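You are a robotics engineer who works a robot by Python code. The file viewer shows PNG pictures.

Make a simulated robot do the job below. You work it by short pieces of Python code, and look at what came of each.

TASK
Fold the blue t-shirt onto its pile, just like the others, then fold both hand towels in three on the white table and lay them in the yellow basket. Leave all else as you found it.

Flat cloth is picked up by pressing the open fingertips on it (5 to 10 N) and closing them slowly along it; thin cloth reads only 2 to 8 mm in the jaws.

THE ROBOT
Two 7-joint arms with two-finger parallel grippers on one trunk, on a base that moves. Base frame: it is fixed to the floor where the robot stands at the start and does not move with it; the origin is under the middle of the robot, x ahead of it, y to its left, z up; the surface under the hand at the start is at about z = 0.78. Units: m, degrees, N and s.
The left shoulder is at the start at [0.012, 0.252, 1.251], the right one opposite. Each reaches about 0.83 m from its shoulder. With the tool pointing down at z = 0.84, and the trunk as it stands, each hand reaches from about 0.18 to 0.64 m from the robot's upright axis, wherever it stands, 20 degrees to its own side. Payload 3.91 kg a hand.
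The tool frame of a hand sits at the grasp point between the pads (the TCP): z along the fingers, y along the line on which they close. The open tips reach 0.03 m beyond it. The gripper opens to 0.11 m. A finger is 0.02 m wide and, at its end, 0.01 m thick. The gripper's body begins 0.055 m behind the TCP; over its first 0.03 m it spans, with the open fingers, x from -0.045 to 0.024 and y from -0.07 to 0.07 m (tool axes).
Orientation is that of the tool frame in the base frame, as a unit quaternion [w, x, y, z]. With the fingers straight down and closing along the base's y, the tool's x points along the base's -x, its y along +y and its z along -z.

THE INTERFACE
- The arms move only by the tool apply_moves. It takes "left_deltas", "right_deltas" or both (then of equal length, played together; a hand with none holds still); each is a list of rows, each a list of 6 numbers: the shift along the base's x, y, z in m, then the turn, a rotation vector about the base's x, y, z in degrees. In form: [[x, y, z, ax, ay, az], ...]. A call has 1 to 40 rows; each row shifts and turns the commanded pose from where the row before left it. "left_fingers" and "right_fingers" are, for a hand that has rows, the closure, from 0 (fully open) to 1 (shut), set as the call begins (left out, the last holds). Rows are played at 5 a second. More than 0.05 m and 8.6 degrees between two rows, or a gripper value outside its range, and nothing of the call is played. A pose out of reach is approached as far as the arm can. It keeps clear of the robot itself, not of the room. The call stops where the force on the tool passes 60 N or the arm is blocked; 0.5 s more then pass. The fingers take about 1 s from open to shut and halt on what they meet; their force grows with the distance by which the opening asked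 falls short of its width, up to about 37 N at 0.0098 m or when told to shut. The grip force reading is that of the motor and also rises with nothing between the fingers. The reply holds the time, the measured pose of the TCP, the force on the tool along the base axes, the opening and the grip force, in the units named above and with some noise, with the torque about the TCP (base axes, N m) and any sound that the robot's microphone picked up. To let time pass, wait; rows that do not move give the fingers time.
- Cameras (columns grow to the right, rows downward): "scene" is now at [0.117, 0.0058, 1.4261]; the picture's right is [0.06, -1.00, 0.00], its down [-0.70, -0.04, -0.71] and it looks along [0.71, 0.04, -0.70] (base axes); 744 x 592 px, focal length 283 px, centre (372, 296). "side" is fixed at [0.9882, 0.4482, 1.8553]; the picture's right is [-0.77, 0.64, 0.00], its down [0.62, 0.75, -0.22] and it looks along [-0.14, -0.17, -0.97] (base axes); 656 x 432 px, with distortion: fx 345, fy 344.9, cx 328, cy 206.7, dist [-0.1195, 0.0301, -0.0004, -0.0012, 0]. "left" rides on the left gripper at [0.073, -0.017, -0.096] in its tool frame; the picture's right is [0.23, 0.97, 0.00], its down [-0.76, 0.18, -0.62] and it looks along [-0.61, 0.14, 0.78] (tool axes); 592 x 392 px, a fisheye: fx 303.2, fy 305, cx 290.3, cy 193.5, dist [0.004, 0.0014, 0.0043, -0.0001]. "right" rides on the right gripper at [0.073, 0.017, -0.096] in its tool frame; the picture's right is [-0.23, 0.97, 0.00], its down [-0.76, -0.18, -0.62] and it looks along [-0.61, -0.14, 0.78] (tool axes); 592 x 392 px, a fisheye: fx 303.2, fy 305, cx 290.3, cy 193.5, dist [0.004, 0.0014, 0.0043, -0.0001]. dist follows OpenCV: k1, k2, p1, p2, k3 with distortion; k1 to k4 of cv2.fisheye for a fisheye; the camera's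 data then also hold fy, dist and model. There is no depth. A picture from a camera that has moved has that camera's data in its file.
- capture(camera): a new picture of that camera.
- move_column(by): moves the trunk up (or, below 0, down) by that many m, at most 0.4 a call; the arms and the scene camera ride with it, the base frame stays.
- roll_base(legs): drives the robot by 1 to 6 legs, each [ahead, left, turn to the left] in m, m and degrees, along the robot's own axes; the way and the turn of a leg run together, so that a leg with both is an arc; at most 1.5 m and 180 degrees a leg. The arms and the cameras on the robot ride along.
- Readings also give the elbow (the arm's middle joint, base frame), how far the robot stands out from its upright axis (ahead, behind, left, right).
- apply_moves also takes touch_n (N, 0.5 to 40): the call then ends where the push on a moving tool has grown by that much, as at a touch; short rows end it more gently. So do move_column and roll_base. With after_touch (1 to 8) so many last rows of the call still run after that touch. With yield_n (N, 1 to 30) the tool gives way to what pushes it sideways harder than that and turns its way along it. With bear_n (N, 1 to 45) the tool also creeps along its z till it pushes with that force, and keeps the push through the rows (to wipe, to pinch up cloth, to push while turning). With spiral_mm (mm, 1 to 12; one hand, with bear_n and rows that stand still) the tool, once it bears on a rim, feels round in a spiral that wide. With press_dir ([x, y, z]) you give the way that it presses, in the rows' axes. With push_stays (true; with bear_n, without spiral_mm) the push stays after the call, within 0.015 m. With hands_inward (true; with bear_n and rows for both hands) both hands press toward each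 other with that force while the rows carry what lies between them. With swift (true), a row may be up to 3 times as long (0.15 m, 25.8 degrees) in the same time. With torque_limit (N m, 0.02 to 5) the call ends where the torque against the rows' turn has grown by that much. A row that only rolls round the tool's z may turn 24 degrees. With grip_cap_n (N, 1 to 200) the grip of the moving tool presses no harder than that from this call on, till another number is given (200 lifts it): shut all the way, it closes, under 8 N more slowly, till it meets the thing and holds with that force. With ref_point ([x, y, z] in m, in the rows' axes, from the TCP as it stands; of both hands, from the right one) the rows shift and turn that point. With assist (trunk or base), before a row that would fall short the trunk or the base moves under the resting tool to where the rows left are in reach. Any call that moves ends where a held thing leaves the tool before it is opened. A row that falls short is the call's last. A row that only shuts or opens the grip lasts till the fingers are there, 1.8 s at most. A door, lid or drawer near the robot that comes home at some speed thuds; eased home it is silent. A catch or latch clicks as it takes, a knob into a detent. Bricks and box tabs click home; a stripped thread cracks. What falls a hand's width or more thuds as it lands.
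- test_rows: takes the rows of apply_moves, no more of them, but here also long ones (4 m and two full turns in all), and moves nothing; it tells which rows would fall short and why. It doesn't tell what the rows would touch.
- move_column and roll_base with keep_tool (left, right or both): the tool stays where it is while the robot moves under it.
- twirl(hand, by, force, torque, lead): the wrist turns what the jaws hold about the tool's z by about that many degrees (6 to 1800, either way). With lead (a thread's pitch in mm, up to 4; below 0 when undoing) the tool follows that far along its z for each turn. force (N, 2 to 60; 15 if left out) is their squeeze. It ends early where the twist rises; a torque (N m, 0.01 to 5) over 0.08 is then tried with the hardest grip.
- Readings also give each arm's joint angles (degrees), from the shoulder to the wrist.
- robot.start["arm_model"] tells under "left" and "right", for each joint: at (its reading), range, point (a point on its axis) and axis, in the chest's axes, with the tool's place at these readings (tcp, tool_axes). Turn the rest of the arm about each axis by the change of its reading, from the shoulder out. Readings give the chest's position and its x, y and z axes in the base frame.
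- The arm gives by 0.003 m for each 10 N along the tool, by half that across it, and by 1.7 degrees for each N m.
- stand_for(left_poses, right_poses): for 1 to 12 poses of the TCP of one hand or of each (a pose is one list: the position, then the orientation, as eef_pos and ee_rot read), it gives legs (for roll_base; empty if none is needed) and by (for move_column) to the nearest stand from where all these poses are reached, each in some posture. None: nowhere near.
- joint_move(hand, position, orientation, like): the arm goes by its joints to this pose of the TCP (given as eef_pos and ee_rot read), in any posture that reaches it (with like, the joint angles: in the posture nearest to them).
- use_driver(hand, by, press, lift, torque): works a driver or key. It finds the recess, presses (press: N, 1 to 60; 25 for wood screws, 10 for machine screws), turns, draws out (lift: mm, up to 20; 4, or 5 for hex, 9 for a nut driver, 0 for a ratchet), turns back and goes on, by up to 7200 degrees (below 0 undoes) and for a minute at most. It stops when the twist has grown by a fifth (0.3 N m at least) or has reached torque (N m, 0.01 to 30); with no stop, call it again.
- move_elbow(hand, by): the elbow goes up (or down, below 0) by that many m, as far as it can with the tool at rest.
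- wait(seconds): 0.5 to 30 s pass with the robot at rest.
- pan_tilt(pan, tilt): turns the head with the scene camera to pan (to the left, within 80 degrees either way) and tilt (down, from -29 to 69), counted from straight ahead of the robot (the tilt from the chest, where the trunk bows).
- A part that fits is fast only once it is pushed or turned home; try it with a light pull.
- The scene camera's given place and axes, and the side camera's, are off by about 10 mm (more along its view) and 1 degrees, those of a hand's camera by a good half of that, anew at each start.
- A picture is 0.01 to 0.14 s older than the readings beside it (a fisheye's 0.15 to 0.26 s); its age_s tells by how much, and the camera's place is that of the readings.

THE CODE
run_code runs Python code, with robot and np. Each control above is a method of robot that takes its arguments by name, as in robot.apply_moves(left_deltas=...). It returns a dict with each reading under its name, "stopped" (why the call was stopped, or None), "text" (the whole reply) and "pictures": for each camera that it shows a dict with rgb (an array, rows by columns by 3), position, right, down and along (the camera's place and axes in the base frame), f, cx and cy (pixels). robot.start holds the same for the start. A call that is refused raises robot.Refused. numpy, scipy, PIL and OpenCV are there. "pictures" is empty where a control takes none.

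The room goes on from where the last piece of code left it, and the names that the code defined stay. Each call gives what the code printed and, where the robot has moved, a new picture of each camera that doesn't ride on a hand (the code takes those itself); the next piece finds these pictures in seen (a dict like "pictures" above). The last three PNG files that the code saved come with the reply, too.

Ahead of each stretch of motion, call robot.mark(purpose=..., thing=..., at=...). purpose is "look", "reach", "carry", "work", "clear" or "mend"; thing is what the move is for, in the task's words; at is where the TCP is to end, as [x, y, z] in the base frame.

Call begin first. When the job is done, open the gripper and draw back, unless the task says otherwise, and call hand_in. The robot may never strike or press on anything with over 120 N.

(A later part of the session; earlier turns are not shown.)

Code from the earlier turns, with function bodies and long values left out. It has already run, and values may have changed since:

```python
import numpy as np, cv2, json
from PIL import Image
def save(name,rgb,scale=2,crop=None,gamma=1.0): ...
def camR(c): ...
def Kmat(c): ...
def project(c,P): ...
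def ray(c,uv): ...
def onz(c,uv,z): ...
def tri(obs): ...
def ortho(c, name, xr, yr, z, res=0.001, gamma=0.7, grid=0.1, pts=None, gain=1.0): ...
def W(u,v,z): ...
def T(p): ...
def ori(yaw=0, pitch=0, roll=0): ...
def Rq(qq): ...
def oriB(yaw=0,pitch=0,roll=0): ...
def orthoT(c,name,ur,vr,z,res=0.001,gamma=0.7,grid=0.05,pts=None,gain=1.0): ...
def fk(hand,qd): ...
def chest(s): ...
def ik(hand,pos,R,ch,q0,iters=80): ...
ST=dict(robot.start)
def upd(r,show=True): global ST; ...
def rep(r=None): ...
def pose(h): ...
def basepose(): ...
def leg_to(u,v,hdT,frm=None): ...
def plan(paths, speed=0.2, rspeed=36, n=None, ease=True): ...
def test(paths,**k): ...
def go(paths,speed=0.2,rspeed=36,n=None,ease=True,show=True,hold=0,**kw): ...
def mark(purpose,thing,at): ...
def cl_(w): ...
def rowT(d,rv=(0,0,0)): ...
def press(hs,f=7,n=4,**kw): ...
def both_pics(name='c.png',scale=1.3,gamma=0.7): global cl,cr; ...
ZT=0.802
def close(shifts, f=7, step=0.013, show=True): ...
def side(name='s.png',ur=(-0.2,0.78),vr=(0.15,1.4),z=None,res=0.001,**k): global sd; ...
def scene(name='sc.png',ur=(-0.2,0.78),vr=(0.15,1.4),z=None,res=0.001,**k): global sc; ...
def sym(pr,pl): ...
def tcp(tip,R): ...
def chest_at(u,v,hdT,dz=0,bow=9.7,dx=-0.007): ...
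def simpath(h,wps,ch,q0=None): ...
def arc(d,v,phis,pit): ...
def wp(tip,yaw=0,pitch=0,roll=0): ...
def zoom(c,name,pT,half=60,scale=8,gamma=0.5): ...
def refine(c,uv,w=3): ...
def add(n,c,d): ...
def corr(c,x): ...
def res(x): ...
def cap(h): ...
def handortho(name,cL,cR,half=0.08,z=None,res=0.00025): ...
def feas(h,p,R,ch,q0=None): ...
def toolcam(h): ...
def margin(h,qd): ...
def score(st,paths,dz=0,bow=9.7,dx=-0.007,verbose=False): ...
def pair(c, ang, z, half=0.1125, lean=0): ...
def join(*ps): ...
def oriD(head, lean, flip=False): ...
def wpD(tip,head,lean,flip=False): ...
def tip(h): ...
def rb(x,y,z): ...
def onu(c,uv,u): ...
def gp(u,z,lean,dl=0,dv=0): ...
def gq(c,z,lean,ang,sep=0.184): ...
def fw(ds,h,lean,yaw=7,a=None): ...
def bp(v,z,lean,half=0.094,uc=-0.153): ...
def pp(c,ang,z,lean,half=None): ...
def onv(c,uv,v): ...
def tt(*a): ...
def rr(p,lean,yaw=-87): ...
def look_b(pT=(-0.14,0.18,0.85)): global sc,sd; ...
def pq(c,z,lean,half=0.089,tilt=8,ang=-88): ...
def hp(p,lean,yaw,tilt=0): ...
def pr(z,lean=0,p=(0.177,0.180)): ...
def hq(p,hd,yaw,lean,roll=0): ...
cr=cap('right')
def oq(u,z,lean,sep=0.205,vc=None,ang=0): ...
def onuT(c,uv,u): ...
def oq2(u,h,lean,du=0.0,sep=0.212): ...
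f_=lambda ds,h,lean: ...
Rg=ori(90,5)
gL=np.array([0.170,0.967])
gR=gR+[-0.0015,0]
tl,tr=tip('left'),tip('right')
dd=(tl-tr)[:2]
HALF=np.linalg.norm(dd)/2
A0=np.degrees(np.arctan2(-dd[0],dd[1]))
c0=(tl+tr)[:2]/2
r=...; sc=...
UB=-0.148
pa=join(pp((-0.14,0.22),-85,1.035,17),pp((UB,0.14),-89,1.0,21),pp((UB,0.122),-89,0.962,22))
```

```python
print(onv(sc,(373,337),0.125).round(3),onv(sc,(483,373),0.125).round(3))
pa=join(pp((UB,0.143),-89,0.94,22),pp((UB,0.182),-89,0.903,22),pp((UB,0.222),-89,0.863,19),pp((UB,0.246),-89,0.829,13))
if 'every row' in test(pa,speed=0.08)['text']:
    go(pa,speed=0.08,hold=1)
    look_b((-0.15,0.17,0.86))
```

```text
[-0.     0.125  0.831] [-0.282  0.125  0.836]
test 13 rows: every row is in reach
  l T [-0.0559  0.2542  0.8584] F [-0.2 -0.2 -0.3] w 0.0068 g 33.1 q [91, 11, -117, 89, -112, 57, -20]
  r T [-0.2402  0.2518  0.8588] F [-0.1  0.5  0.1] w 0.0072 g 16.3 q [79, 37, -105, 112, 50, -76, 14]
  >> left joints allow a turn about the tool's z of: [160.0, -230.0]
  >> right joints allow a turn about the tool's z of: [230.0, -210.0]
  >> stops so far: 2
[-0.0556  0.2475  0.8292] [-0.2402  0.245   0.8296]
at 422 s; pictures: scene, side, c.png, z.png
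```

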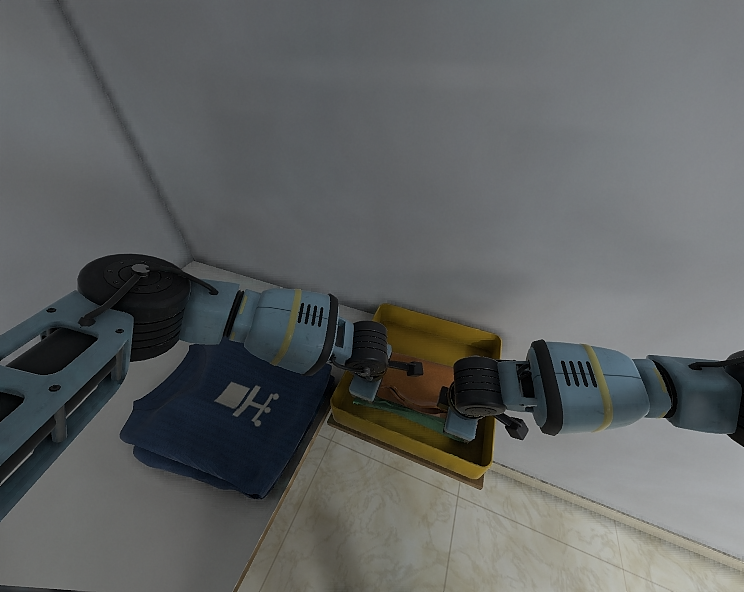

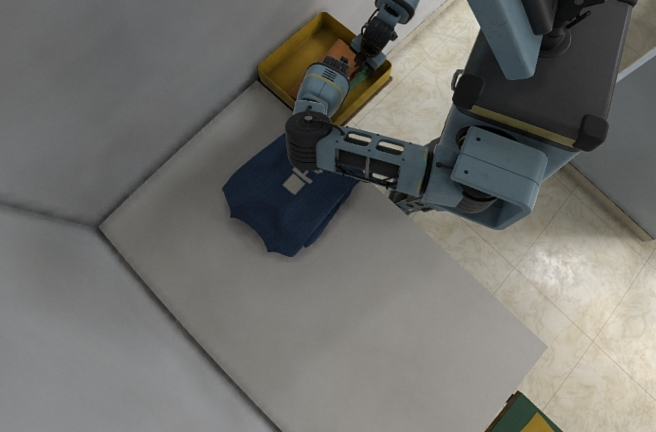

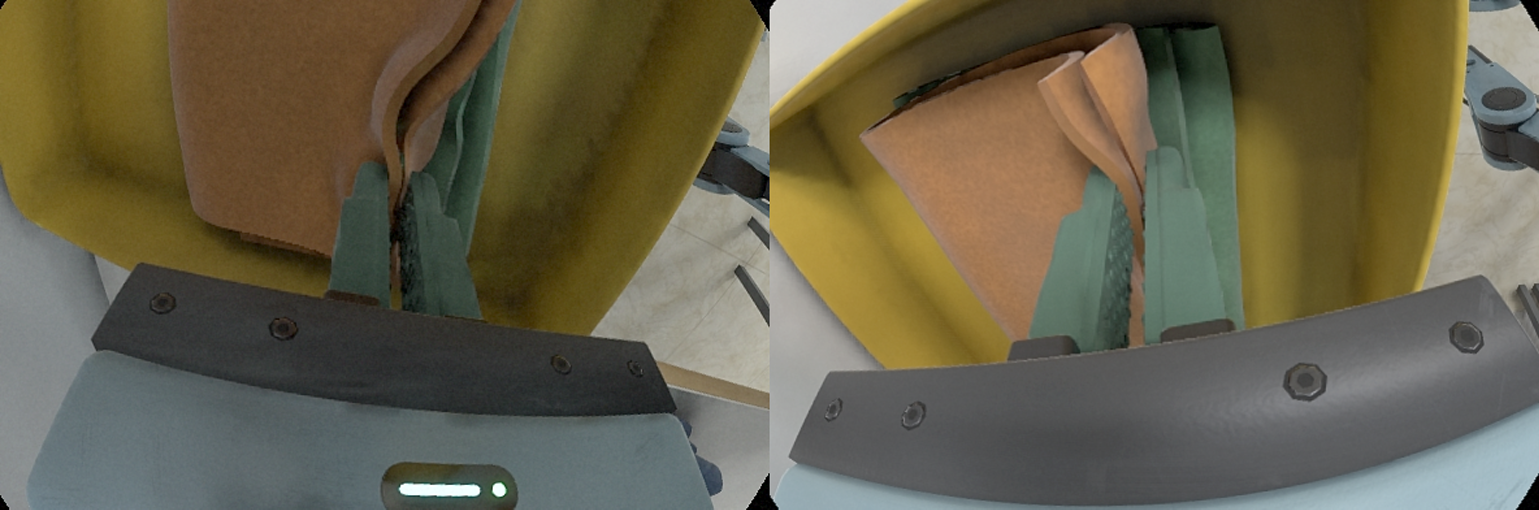

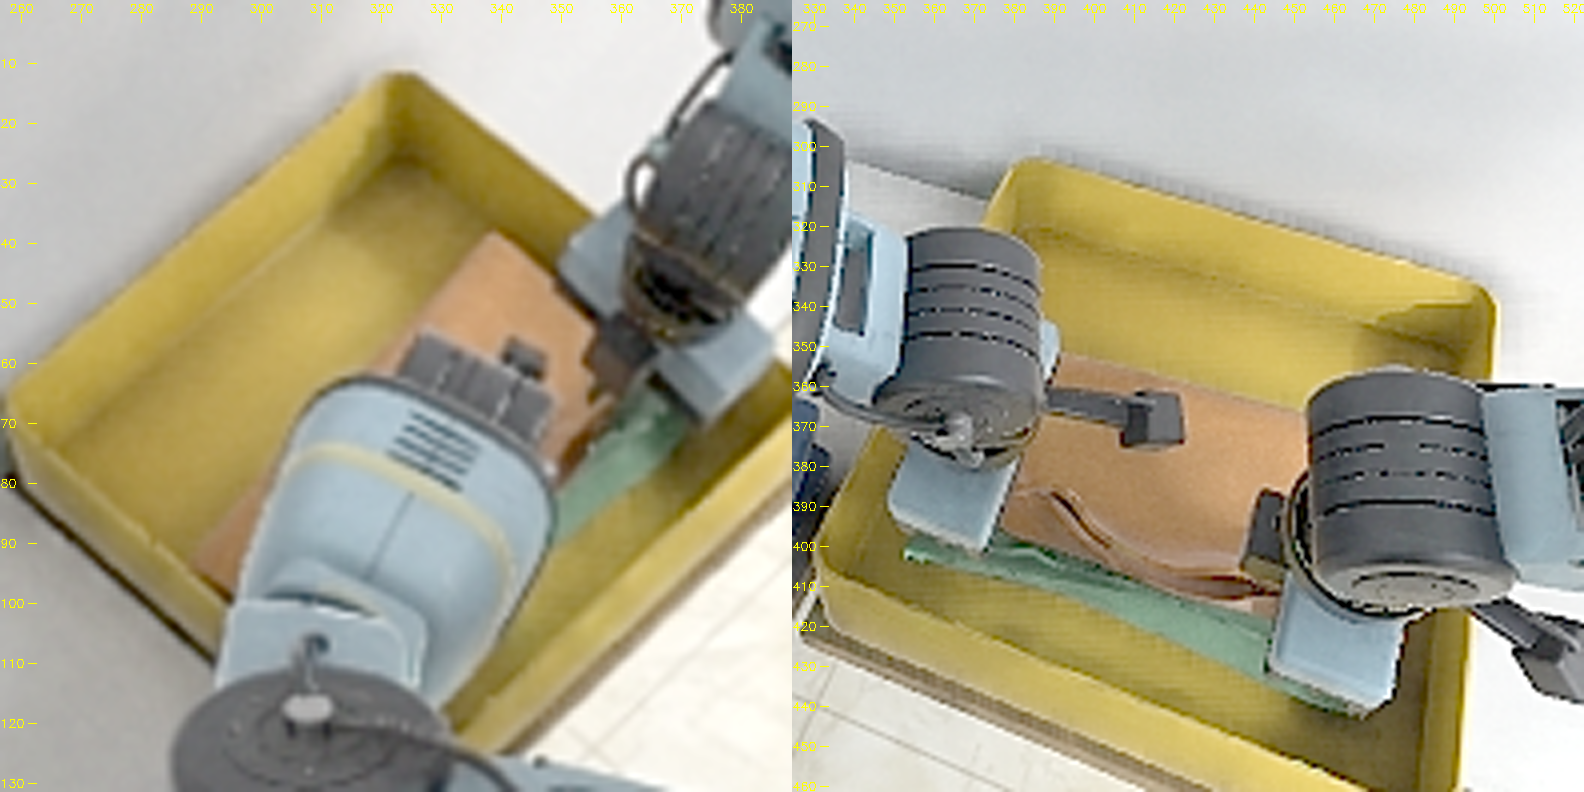

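```python
mark('clear','orange hand towel',(UB,0.275,0.92))
pb=join(pp((UB,0.264),-89,0.829,8),pp((UB,0.277),-89,0.842,4),pp((UB,0.279),-89,0.885,4))
go(pb,speed=0.045,left_fingers=cl_(0.052),right_fingers=cl_(0.052))
look_b((-0.15,0.17,0.86))
```

```text
l T [-0.055   0.2823  0.9147] F [ 0.  -0.2 -0.6] w 0.0521 g 0.1 q [96, 14, -112, 95, -99, 65, -25]
  r T [-0.2411  0.2791  0.914 ] F [-0.2  0.7  0.3] w 0.0521 g 0.0 q [84, 39, -101, 119, 66, -79, 12]
  >> left joints allow a turn about the tool's z of: [140.0, -200.0]
  >> right joints allow a turn about the tool's z of: [180.0, -190.0]
  >> stops so far: 2
[-0.0551  0.2801  0.8848] [-0.2409  0.2769  0.8841]
at 424 s; pictures: scene, side, c.png, z.png
```

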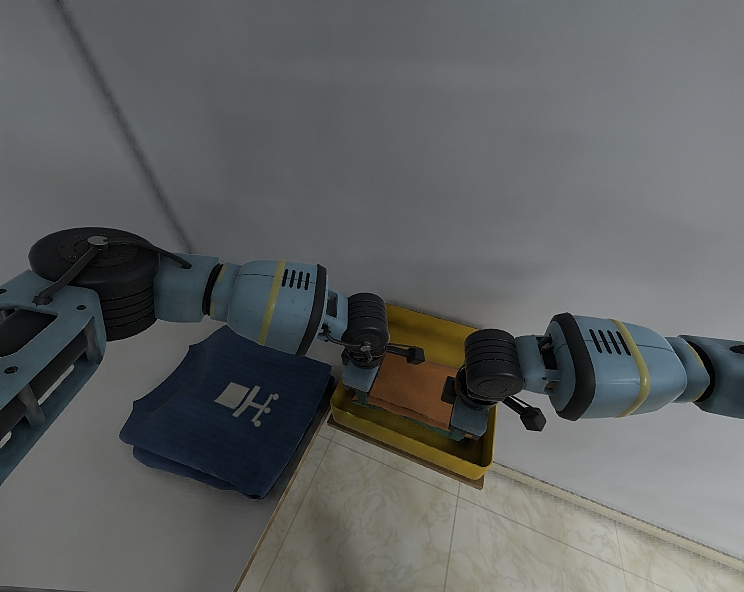

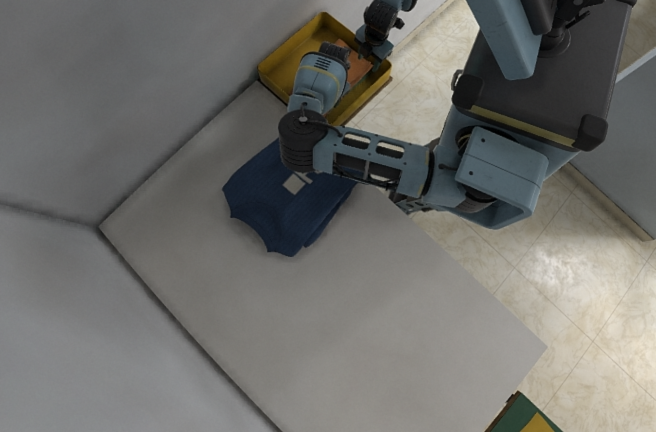

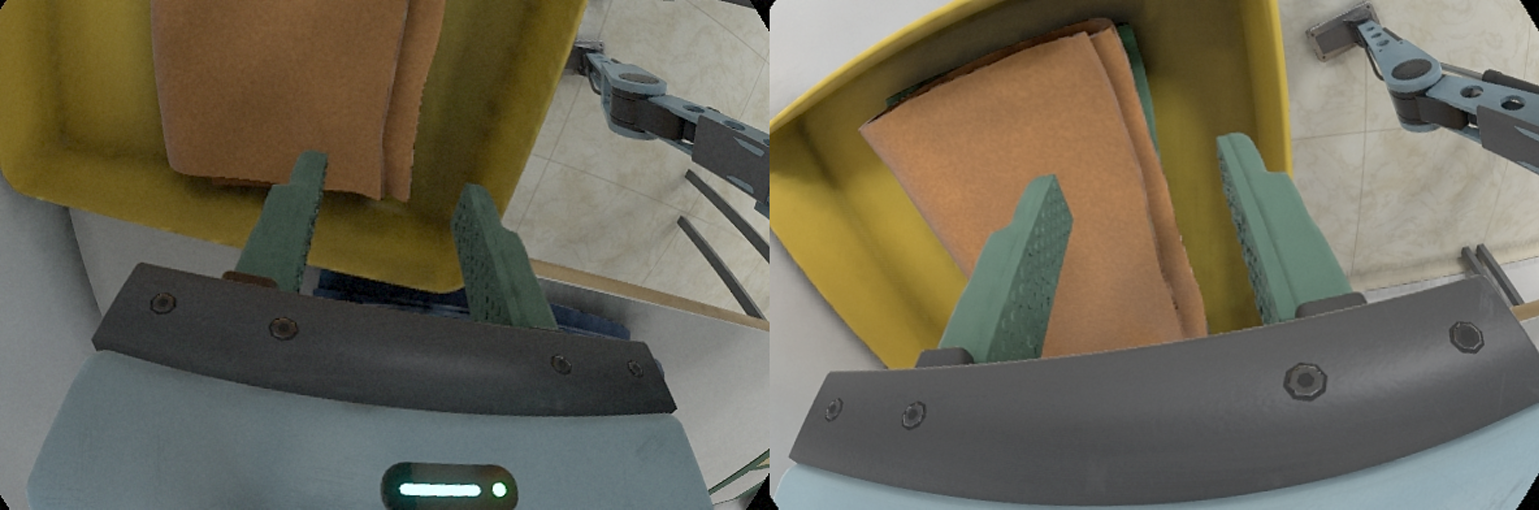

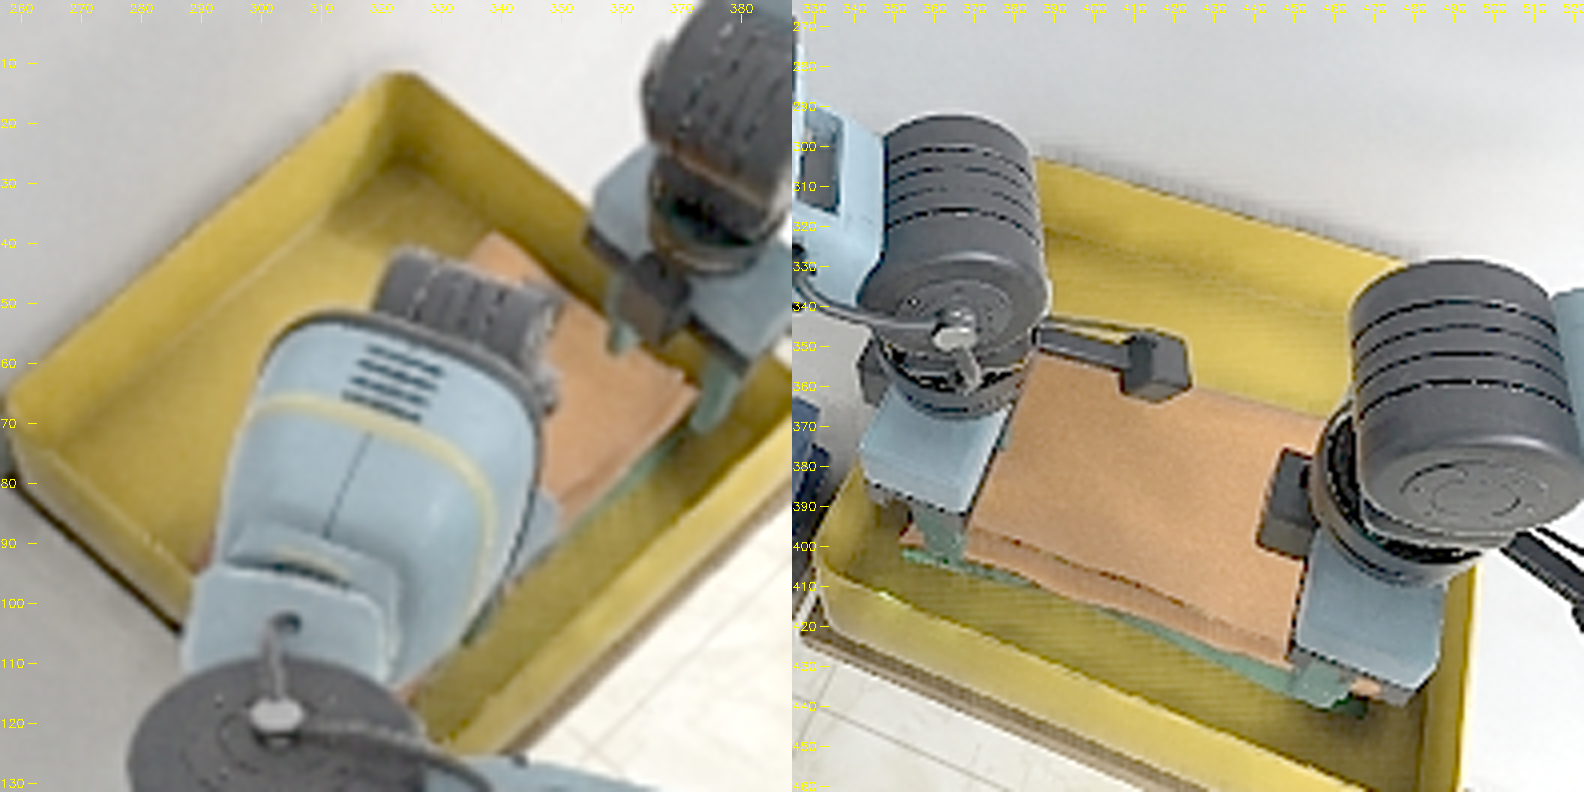

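```python
mark('clear','hands clear of the basket and the pile',(0.02,0.44,1.1))
pa={'left':[hp((-0.045,0.30,0.97),4,-85),hp((0.03,0.43,1.07),5,-72)],'right':[hp((-0.245,0.29,0.97),4,-87),hp((-0.31,0.34,1.07),5,-80)]}
if 'every row' in test(pa,speed=0.18)['text']:
    go(pa,speed=0.18,left_fingers=0.0,right_fingers=0.0)
    both_pics('c.png',1.3)
    scene('sc.png',ur=(-0.38,0.5),vr=(-0.05,0.7),z=0.83,res=0.0009)
    side('s.png',ur=(-0.38,0.5),vr=(-0.05,0.7),z=0.83,res=0.0009)
```

```text
test 9 rows: every row is in reach
  l T [0.029  0.4329 1.0999] F [-0.1 -0.2 -0.4] w 0.1094 g 0.0 q [120, 43, -104, 136, -84, 80, -2]
  r T [-0.3097  0.3428  1.1001] F [0.1 0.6 0.3] w 0.1098 g 0.0 q [103, 53, -85, 144, 93, -94, 11]
  >> left joints allow a turn about the tool's z of: [170.0, -170.0]
  >> right joints allow a turn about the tool's z of: [160.0, -180.0]
  >> stops so far: 2
at 426 s; pictures: scene, side, c.png, sc.png, s.png
```

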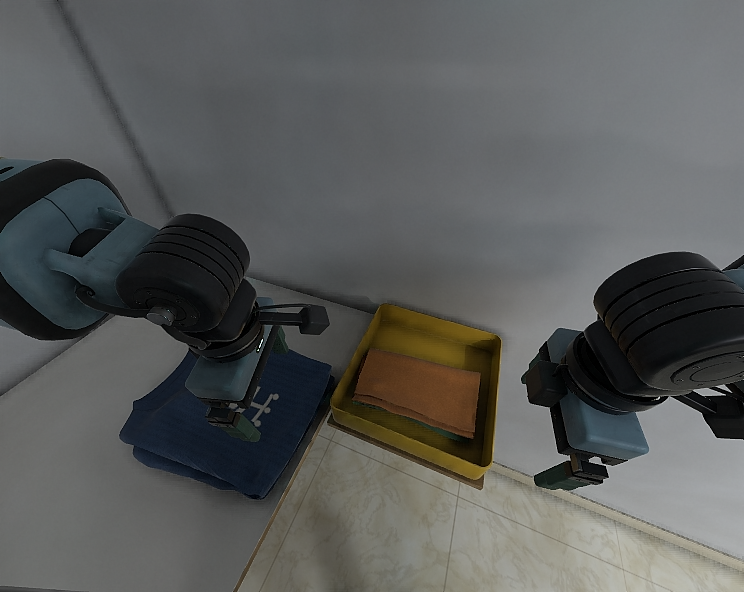

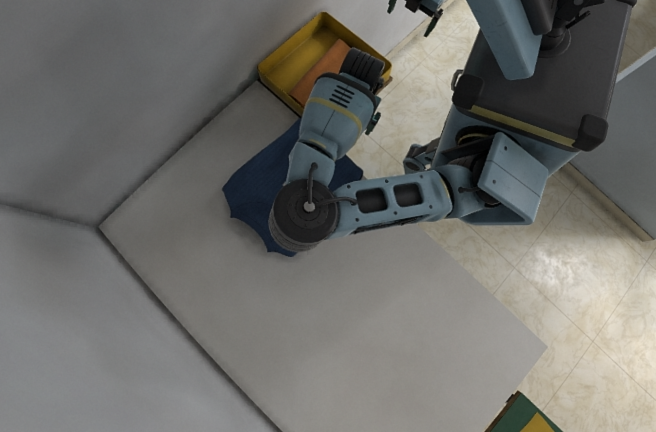

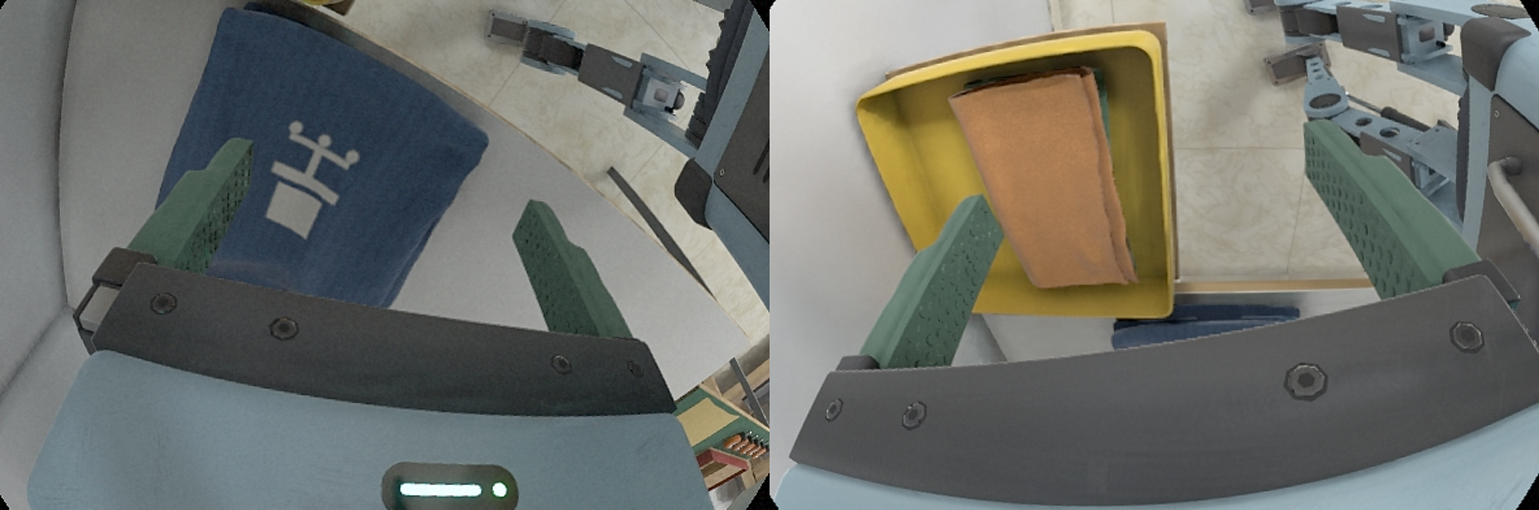

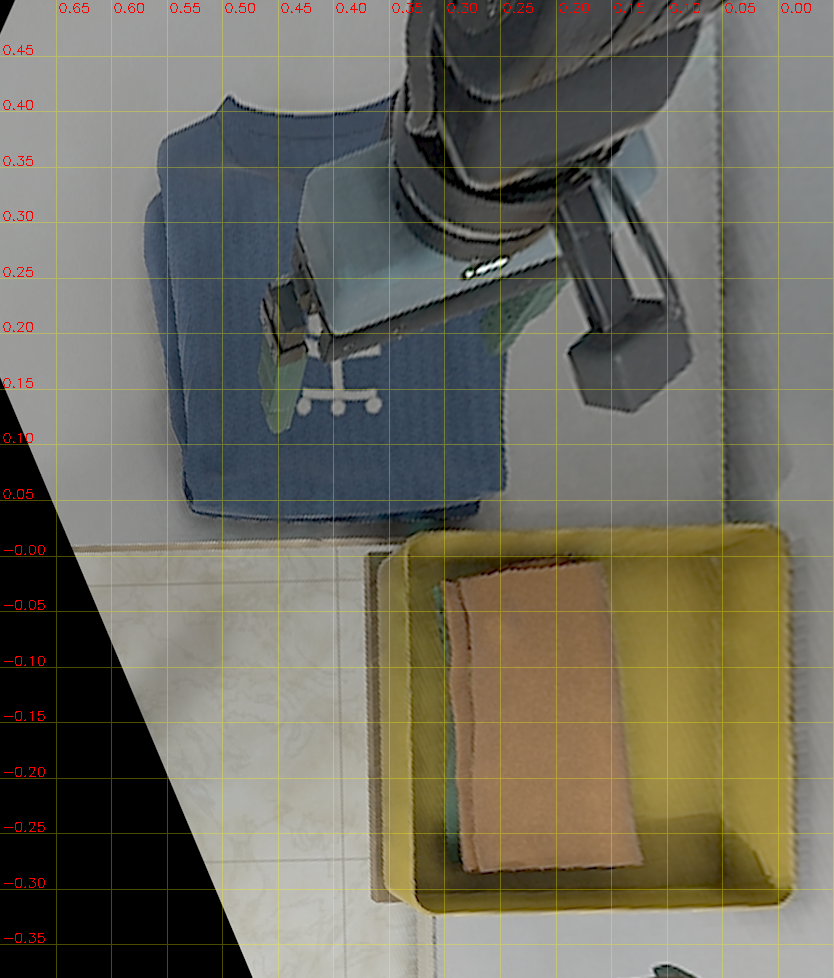

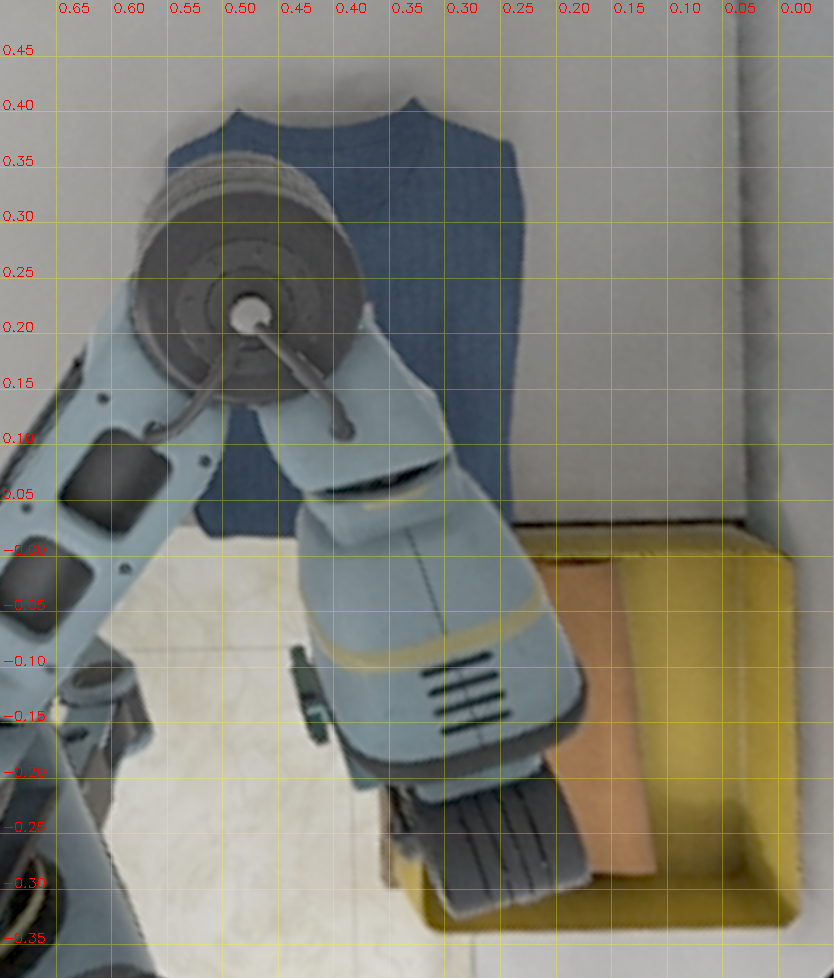

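Request:
hand_in()

```text
Handed in.
```

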